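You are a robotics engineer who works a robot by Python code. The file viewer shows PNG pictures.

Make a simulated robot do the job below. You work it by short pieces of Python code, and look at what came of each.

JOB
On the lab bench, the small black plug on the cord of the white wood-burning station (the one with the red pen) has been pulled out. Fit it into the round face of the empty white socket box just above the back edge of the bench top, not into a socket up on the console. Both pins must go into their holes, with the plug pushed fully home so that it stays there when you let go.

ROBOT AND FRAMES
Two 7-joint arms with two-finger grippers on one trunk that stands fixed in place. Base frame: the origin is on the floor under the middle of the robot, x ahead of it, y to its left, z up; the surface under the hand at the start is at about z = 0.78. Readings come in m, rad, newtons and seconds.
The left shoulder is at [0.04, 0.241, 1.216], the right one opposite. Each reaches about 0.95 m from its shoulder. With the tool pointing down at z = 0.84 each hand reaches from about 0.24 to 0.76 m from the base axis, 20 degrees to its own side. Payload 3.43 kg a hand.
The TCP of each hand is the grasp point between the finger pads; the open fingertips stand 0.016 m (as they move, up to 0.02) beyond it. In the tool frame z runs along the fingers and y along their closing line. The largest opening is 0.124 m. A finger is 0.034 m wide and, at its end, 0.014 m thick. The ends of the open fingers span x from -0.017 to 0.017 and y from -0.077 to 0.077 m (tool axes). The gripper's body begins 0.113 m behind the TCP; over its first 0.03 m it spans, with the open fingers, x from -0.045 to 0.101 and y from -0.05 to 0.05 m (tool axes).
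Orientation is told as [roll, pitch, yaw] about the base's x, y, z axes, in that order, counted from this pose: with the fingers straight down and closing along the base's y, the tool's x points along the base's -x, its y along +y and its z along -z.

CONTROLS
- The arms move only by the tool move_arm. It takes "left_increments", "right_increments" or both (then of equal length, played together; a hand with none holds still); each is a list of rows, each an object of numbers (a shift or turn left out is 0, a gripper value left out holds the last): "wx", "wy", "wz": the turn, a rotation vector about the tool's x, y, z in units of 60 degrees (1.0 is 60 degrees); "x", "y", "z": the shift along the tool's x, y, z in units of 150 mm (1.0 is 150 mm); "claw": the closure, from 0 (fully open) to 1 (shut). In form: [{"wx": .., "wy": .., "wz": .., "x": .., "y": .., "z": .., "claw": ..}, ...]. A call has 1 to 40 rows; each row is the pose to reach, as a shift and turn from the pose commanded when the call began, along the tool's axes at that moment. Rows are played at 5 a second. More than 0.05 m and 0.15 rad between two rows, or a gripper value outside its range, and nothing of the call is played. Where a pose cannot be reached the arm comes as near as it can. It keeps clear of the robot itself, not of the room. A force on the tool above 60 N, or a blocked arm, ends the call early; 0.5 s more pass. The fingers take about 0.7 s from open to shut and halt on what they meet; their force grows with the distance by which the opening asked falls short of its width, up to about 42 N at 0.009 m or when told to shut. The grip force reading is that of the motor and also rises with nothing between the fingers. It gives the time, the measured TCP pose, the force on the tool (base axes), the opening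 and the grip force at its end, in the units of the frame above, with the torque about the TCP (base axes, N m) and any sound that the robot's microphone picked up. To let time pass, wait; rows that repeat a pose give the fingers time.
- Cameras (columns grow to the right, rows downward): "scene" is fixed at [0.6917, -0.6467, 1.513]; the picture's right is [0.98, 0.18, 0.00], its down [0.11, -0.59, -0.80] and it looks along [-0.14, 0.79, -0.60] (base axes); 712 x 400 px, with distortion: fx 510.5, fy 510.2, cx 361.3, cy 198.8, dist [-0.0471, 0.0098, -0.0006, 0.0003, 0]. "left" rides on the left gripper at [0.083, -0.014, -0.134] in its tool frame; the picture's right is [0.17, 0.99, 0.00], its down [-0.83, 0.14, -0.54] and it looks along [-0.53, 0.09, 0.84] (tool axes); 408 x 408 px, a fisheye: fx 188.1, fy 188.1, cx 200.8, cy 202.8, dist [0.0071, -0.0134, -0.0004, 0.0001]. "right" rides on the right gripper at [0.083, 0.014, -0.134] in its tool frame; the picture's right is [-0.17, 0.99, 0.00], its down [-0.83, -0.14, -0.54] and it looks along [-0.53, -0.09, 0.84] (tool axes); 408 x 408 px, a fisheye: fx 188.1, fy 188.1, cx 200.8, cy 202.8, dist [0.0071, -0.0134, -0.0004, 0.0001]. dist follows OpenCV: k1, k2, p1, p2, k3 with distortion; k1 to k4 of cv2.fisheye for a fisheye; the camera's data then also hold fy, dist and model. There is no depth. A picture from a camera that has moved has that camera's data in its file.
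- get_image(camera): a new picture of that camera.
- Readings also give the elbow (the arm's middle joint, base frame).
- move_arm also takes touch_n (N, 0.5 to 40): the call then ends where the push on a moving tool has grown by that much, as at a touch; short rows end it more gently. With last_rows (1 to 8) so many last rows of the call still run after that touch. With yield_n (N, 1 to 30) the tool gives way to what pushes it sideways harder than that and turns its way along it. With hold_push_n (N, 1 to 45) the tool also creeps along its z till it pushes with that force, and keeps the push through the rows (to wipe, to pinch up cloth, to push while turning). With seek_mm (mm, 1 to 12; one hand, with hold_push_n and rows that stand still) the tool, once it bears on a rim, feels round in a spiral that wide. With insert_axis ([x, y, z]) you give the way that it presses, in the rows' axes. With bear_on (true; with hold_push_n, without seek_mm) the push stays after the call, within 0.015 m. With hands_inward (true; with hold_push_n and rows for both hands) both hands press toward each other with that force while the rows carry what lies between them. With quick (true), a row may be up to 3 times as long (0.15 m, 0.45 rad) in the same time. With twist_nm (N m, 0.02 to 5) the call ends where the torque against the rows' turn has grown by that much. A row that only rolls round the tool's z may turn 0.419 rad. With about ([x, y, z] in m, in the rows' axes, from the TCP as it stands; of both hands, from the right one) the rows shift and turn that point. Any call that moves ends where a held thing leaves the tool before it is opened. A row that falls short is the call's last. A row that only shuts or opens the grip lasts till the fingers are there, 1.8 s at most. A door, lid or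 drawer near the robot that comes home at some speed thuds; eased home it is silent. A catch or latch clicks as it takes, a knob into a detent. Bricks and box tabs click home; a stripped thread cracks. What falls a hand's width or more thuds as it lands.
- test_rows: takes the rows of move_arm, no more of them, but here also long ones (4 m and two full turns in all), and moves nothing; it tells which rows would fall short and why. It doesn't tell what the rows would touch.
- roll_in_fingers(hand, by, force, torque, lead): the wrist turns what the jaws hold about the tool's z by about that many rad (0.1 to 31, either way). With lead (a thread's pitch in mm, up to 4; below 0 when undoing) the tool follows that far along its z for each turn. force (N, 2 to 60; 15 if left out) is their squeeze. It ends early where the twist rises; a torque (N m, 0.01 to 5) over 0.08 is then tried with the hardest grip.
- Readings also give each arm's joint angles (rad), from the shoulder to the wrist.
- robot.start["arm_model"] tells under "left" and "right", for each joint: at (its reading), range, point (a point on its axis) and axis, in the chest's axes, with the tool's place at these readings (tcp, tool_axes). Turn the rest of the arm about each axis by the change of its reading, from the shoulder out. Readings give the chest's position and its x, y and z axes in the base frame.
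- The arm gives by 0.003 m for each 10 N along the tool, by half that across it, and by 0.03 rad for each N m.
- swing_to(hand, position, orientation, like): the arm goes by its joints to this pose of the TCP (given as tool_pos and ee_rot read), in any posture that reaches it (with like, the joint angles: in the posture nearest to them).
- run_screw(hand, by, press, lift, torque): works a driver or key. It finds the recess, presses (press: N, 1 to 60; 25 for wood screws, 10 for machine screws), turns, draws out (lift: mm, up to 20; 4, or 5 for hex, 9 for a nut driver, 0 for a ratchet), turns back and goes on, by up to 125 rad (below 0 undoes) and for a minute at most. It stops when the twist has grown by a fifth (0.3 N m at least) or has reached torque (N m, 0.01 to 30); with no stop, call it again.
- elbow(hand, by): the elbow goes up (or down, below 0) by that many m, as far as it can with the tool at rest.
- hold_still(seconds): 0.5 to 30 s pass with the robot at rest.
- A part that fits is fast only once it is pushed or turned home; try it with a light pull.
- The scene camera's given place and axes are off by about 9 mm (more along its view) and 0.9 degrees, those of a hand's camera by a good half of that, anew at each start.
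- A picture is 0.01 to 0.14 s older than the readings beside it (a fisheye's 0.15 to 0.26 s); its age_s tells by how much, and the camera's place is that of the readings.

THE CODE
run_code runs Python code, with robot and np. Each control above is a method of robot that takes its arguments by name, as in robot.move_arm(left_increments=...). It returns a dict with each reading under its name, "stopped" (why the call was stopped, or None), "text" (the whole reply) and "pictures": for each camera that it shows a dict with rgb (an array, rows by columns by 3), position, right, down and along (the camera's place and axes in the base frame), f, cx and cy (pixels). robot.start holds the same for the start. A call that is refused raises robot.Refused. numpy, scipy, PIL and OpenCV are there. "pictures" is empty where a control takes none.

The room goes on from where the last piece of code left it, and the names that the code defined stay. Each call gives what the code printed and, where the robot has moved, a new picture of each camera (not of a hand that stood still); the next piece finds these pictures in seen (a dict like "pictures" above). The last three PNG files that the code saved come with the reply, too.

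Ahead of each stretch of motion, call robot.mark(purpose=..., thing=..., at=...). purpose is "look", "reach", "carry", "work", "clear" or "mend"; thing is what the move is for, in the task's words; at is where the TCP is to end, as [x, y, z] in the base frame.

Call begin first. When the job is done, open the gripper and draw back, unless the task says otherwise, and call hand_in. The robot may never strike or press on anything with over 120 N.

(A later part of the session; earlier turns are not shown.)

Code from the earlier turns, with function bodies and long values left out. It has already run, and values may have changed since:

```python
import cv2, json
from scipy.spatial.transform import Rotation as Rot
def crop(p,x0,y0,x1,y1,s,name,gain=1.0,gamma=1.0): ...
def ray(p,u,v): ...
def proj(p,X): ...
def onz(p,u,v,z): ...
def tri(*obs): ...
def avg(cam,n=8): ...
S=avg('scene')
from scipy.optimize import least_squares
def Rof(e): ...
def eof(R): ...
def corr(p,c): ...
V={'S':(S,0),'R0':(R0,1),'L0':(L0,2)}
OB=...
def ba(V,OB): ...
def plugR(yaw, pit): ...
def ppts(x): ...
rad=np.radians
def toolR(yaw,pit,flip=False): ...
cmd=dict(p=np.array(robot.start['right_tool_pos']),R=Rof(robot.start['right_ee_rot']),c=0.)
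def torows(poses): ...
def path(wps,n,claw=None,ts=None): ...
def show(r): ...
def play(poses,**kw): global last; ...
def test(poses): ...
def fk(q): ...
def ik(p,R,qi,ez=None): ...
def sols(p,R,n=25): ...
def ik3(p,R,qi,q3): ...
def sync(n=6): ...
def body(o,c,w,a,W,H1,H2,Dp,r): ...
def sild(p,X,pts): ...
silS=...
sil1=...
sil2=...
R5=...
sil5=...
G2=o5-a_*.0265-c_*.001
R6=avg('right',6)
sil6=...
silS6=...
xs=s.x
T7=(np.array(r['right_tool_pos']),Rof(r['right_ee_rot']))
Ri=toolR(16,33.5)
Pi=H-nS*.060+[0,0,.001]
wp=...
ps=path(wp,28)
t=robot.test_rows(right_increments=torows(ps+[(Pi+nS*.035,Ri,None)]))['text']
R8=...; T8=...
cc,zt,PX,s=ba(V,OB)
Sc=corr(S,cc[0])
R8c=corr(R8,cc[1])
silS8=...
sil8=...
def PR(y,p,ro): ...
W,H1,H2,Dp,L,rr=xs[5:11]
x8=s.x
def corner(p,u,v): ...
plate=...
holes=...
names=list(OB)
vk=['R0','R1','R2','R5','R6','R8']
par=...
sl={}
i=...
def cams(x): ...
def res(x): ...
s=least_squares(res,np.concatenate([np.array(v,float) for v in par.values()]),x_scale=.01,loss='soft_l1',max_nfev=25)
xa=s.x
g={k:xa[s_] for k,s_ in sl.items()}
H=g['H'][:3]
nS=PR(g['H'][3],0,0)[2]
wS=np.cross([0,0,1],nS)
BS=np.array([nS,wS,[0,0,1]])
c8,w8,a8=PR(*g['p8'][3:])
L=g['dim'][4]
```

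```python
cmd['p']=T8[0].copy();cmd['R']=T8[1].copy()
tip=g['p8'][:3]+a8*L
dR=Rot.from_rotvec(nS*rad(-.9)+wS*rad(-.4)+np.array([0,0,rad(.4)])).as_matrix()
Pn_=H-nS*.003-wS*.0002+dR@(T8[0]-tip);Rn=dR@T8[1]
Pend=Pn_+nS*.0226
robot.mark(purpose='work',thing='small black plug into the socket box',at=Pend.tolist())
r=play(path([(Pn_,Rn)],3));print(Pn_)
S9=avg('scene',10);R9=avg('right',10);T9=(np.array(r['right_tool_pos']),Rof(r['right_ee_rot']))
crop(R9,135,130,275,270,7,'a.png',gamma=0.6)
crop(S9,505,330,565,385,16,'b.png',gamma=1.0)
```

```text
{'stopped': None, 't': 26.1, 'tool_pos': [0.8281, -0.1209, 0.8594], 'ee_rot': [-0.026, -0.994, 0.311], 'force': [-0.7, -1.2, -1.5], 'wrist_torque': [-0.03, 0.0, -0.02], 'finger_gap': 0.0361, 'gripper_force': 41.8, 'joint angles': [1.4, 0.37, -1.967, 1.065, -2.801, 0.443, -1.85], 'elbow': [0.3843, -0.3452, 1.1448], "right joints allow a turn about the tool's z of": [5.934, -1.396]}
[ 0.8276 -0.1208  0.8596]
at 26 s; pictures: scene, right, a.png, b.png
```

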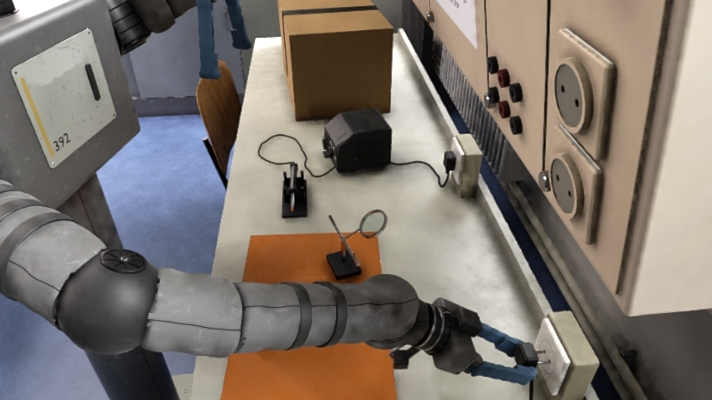

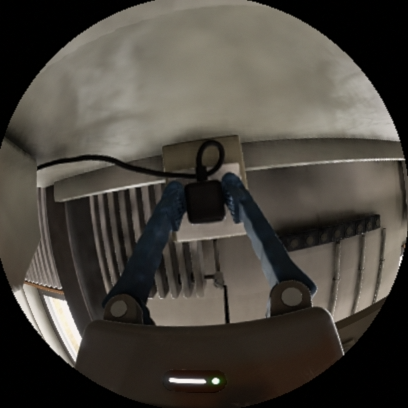

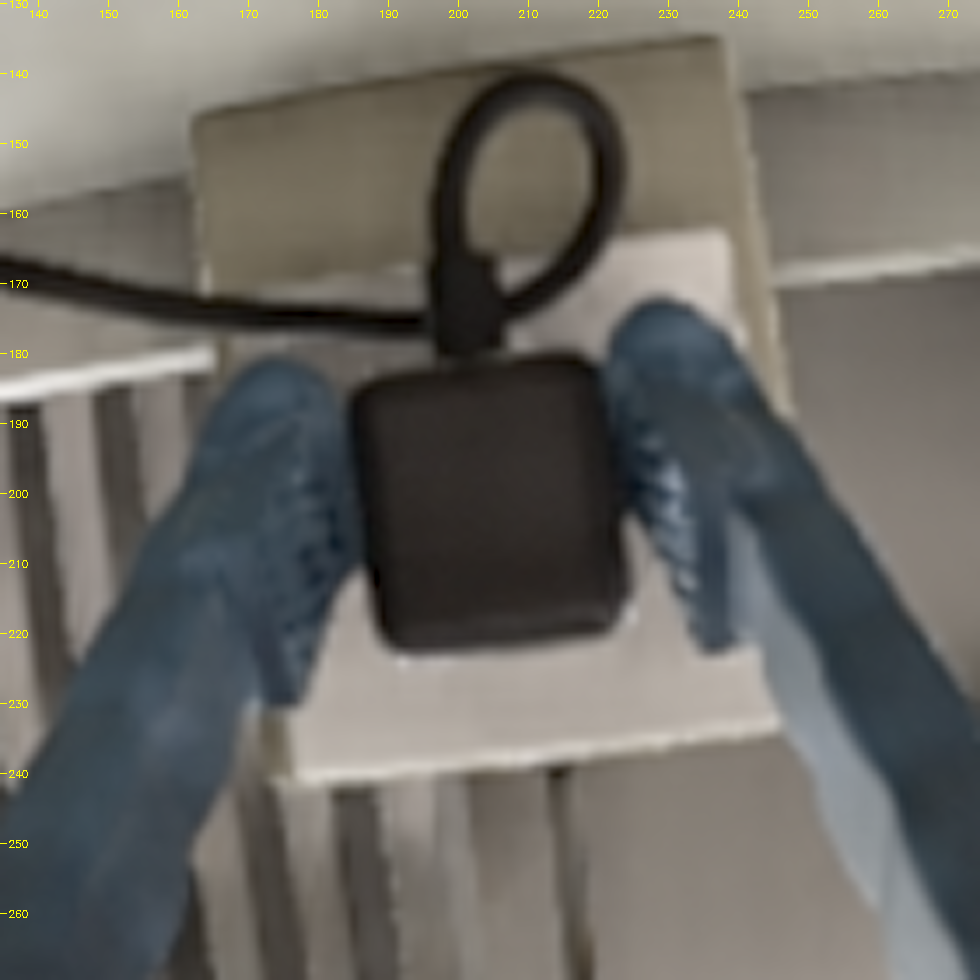

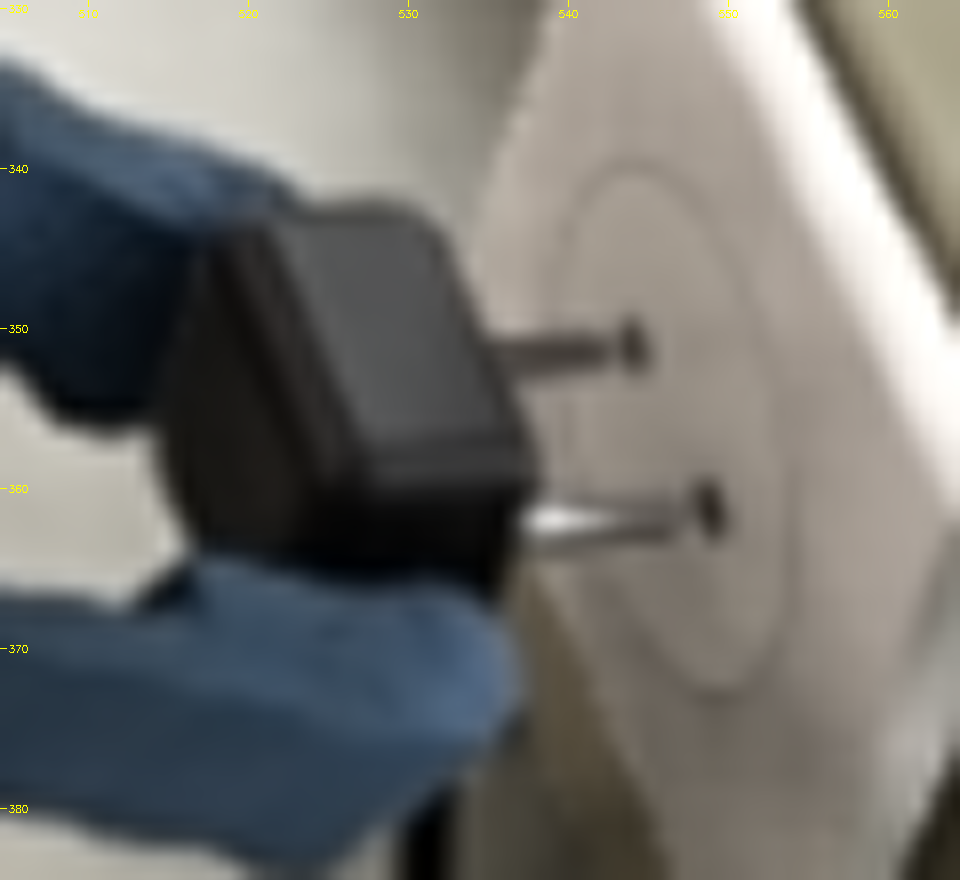

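```python
ax=(cmd['R'].T@nS).tolist()
r=play([(cmd['p'],cmd['R'],None)]*3,hold_push_n=30,seek_mm=3,insert_axis=ax)
print(r['text']);print(BS@(np.array(r['right_tool_pos'])-T9[0]))
S10=avg('scene',8);R10=avg('right',8);T10=(np.array(r['right_tool_pos']),Rof(r['right_ee_rot']))
crop(R10,135,130,275,270,7,'a.png',gamma=0.6)
crop(S10,505,330,565,385,16,'b.png',gamma=0.8)
```

```text
{'stopped': 'stopped in row 3 (right hand): it sank and bears again, or is held from two sides; the commanded pose is now the measured one', 't': 31.1, 'tool_pos': [0.849, -0.1153, 0.858], 'ee_rot': [-0.02, -0.998, 0.31], 'force': [-6.4, -2.7, 0.3], 'mean force': [-7.66, -1.51, -0.61], 'wrist_torque': [0.06, 0.07, -0.06], 'finger_gap': 0.0361, 'gripper_force': 42.1, 'joint angles': [1.401, 0.293, -2.011, 0.915, -2.663, 0.342, -1.892], 'elbow': [0.3903, -0.3188, 1.1459], "right joints allow a turn about the tool's z of": [6.109, -1.745], 'the right tool went since the first touch': [0.0125, 0.0035, -0.0002], 'heard': 'snap', 'stopped in row 3 (right hand)': 'it sank and bears again, or is held from two sides; the commanded pose is now the measured one'}
t: 31.1
left_tool_pos: [0.3066, 0.1485, 1.204]
left_ee_rot: [-0.001, 0.0, 0.003]
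left_force: [-0.8, 0.7, -0.5]
left_mean force: [-0.04, -0.15, 0.08]
left_wrist_torque: [-0.02, -0.01, -0.03]
left_finger_gap: 0.1241
left_gripper_force: 0.1
left_joint angles: [2.011, 0.744, -1.253, 2.227, -1.756, 2.295, -2.354]
left_elbow: [0.2994, 0.4659, 1.3476]
right_tool_pos: [0.849, -0.1153, 0.858]
right_ee_rot: [-0.02, -0.998, 0.31]
right_force: [-6.4, -2.7, 0.3]
right_mean force: [-7.66, -1.51, -0.61]
right_wrist_torque: [0.06, 0.07, -0.06]
right_finger_gap: 0.0361
right_gripper_force: 42.1
right_joint angles: [1.401, 0.293, -2.011, 0.915, -2.663, 0.342, -1.892]
right_elbow: [0.3903, -0.3188, 1.1459]
right joints allow a turn about the tool's z of: [6.109, -1.745]
the right tool went since the first touch: [0.0125, 0.0035, -0.0002]
chest position: [-0.0003, 0.0011, 1.2157]
chest axes: [[1.0, 0.0007, 0.0005], [-0.0007, 1.0, 0.0001], [-0.0005, -0.0001, 1.0]]
heard: snap
stopped in row 3 (right hand): it sank and bears again, or is held from two sides; the commanded pose is now the measured one
[ 0.0216 -0.0005 -0.0014]
at 31 s; pictures: scene, right, a.png, b.png
```

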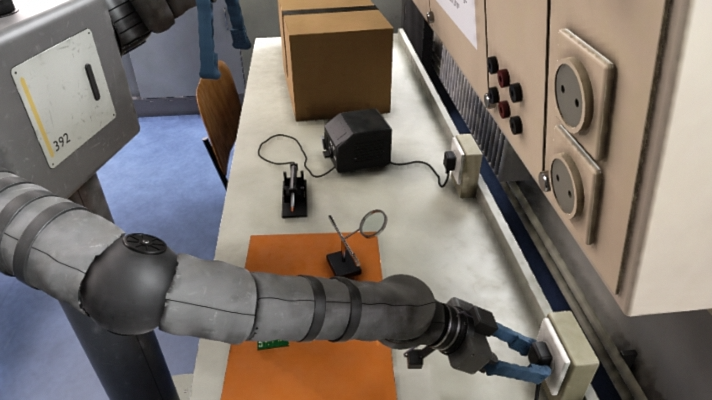

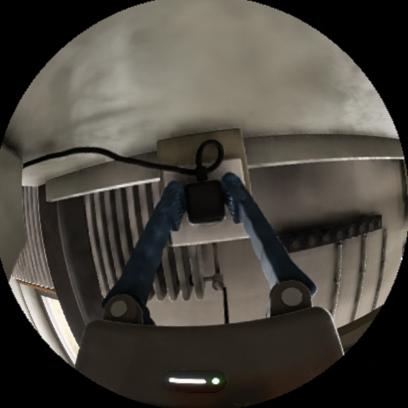

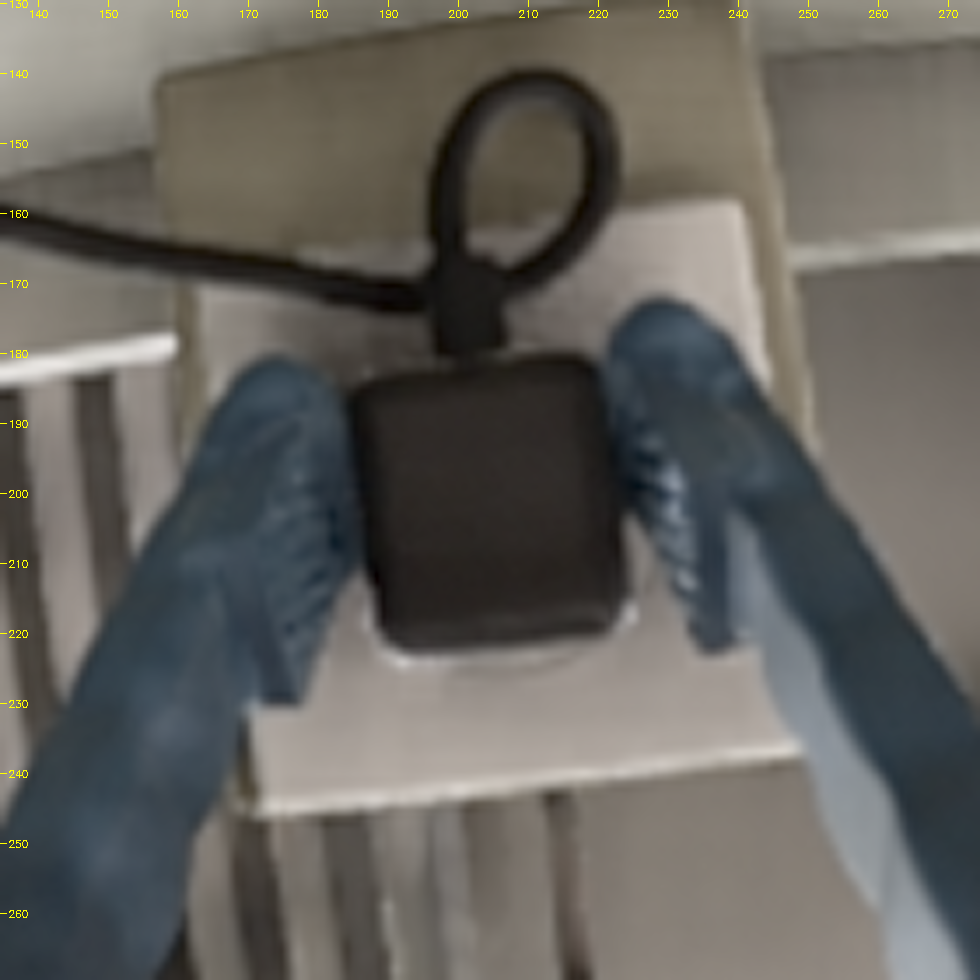

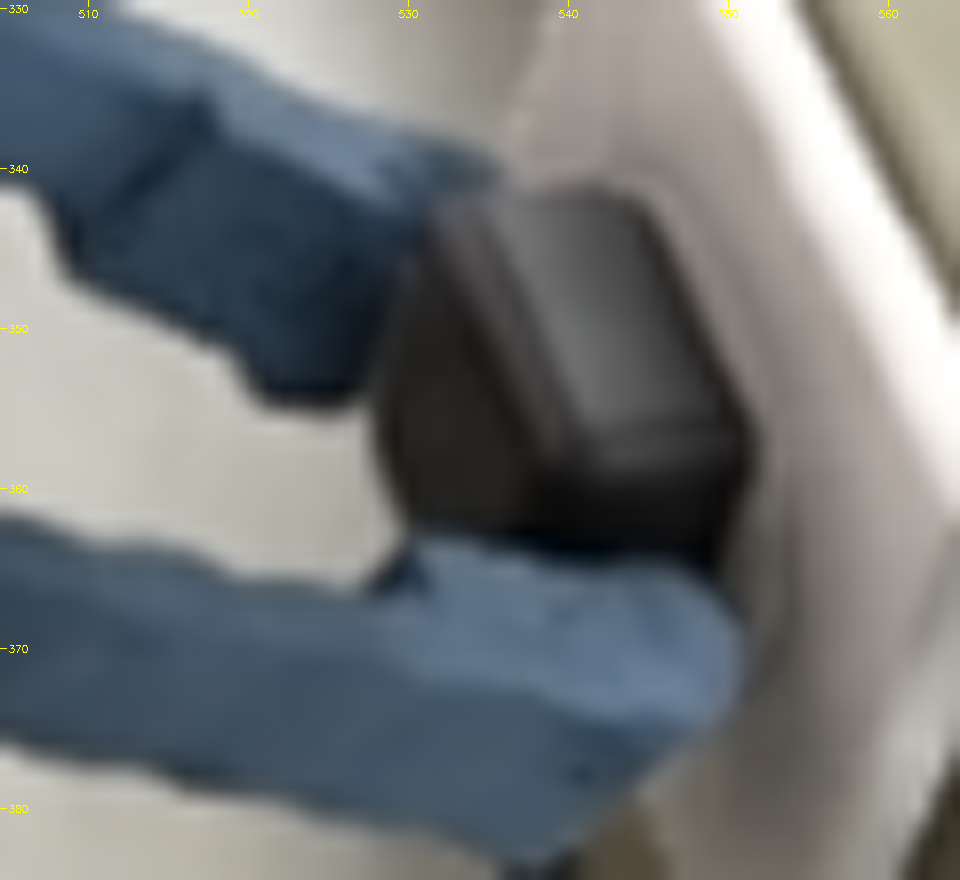

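```python
Pp=cmd['p']-nS*.002
robot.mark(purpose='work',thing='small black plug (light pull to check)',at=Pp.tolist())
r=play([(Pp,cmd['R'],None)]*4)
print(BS@(np.array(r['right_tool_pos'])-T10[0]),BS@np.array(r['right_mean force']))
S11=avg('scene',8)
crop(S11,505,330,565,385,16,'b.png',gamma=0.8)
```

```text
{'stopped': None, 't': 32.0, 'tool_pos': [0.849, -0.1153, 0.858], 'ee_rot': [-0.02, -0.998, 0.31], 'force': [3.3, 1.2, 1.7], 'mean force': [2.13, 0.58, 1.16], 'wrist_torque': [0.01, 0.04, -0.03], 'finger_gap': 0.0361, 'gripper_force': 41.9, 'joint angles': [1.401, 0.295, -2.007, 0.918, -2.669, 0.346, -1.89], 'elbow': [0.3891, -0.3221, 1.1412], "right joints allow a turn about the tool's z of": [6.109, -1.571]}
[0. 0. 0.] [ 2.2072 -0.0373  1.16  ]
at 32 s; pictures: scene, b.png
```

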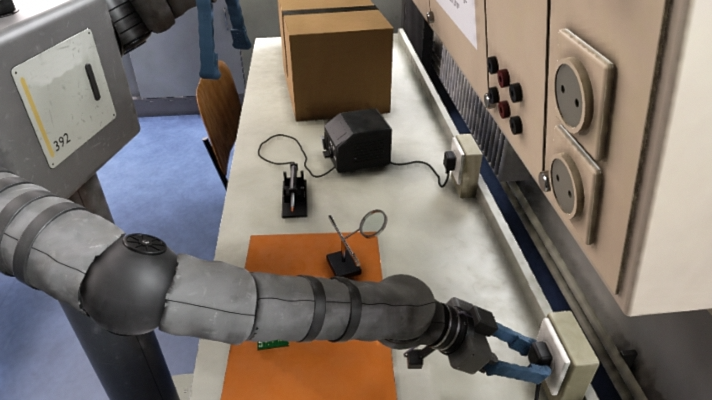

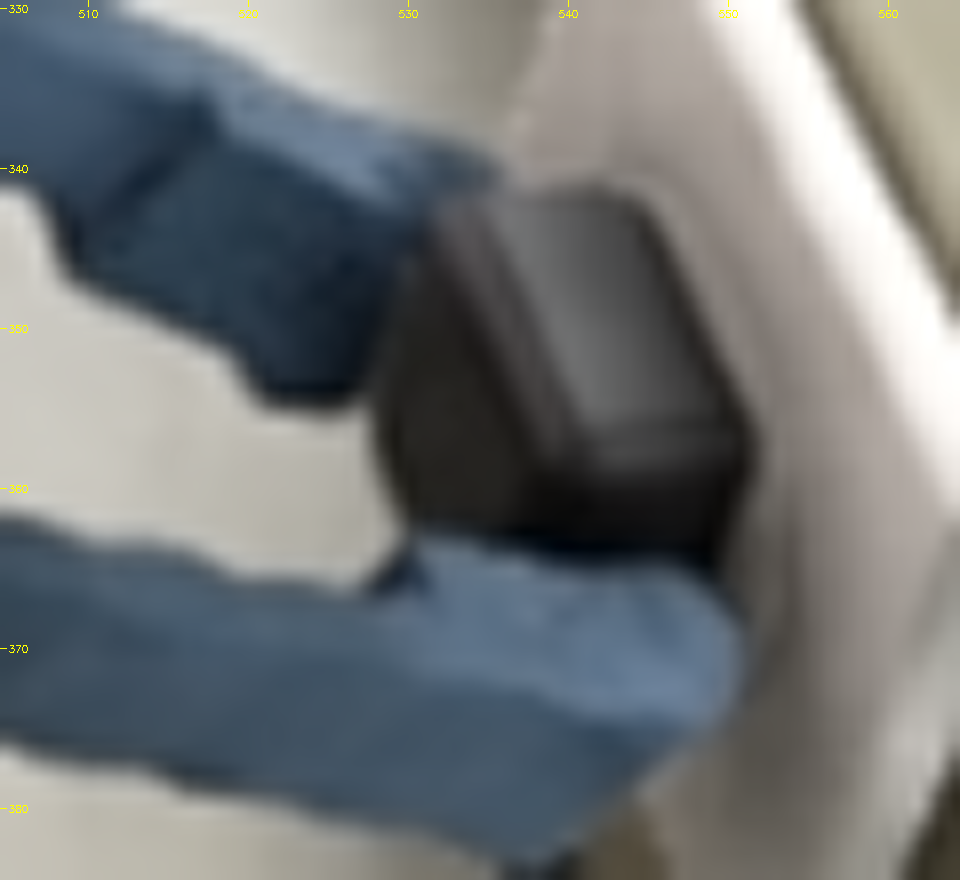

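```python
C=cams(xa);W,H1,H2,Dp,L,rr=g['dim']
sil=[(537,341.5),(542,341),(545.3,342.7),(547.7,347.5),(550.3,353),(552,357.5),(550.7,362),(527.5,355),(529,360.3),(530.3,347)]
c_,w_,a_=PR(g['H'][3],0,0)
s=least_squares(lambda x:sild(C['S'],body(H+nS*x[0]+wS*x[1],c_,w_,a_,W,H1,H2,Dp,rr),sil),[0,0],x_scale=.01);print(s.x,s.fun.round(1))
print('by the arm',BS@(T10[0]+T10[1]@T8[1].T@(g['p8'][:3]-T8[0])-H))
Pb=cmd['p']-nS*.10+[0,0,.07]
back=path([(cmd['p']-nS*.03+[0,0,.012],toolR(16,36)),(Pb,toolR(16,48))],7)
test(back)
```

```text
[-0.0006 -0.0011] [-0.1 -0.1  0.1  0.2  0.2  0.1  0.1  0.3  0.1  0.1]
by the arm [-0.0005 -0.0005 -0.0016]
every row is in reach
at 32 s; pictures: scene
```

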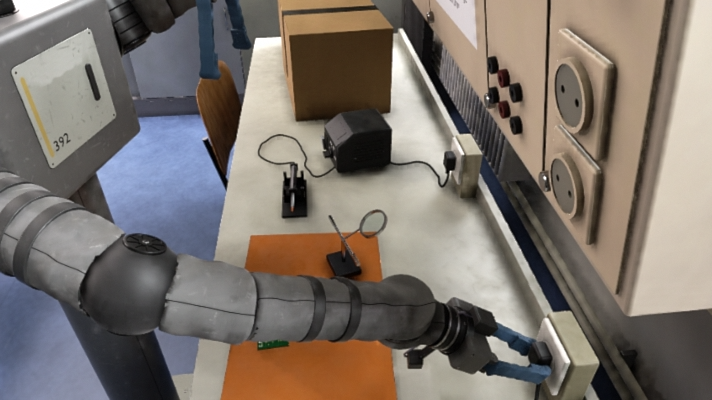

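```python
robot.mark(purpose='clear',thing='small black plug',at=Pb.tolist())
cl=np.linspace(.45,0,7)
r=play([(cmd['p'],cmd['R'],.5)]+[(p,R,c) for (p,R,_),c in zip(back,cl)])
S12=avg('scene',8);R12=avg('right',6)
crop(S12,500,320,580,400,11,'b.png',gamma=0.8)
crop(R12,20,100,280,260,4,'a.png',gamma=0.7)
```

```text
{'stopped': None, 't': 34.7, 'tool_pos': [0.7512, -0.1415, 0.9291], 'ee_rot': [0.001, -0.729, 0.277], 'force': [-0.3, 0.1, 0.8], 'wrist_torque': [0.04, 0.04, -0.02], 'finger_gap': 0.1237, 'gripper_force': 0.1, 'joint angles': [1.782, 0.468, -2.225, 1.442, -2.192, 0.621, -2.185], 'elbow': [0.3756, -0.3849, 1.2664], "right joints allow a turn about the tool's z of": [6.109, -1.047]}
at 35 s; pictures: scene, right, b.png, a.png
```

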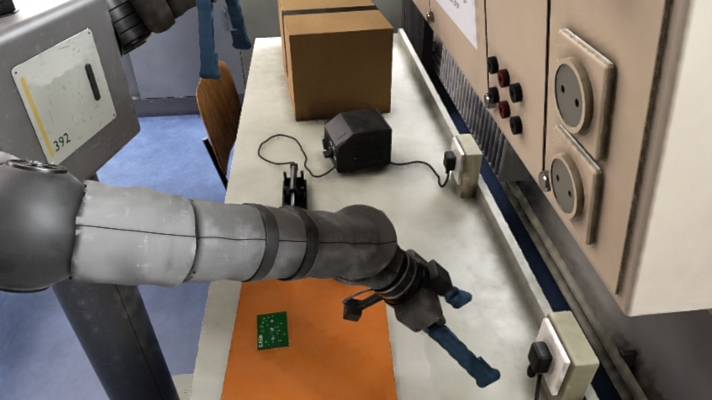

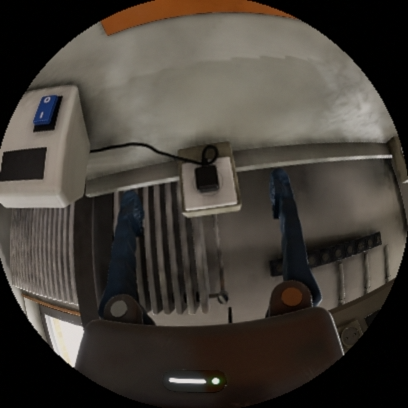

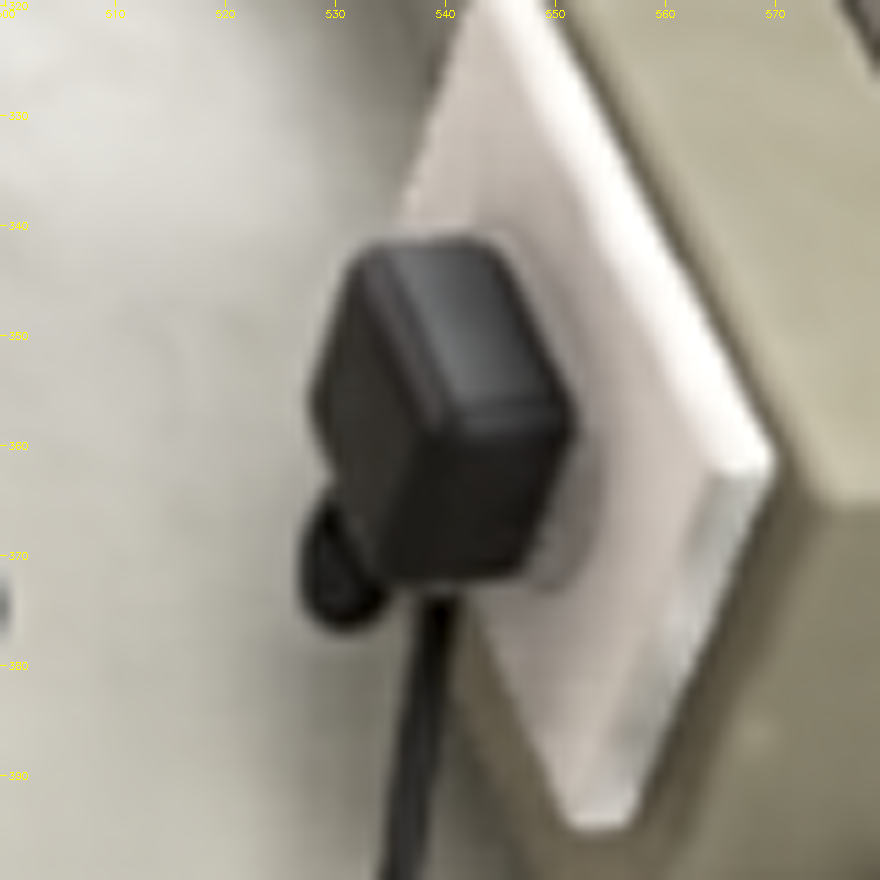

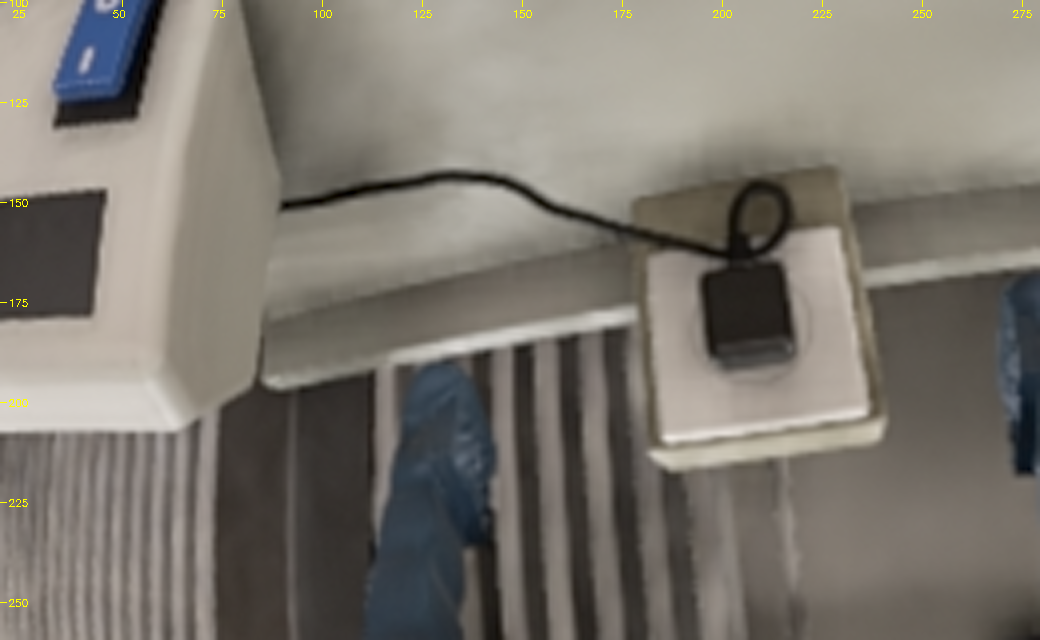

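Request:
hand_in()

```text
Handed in.
```

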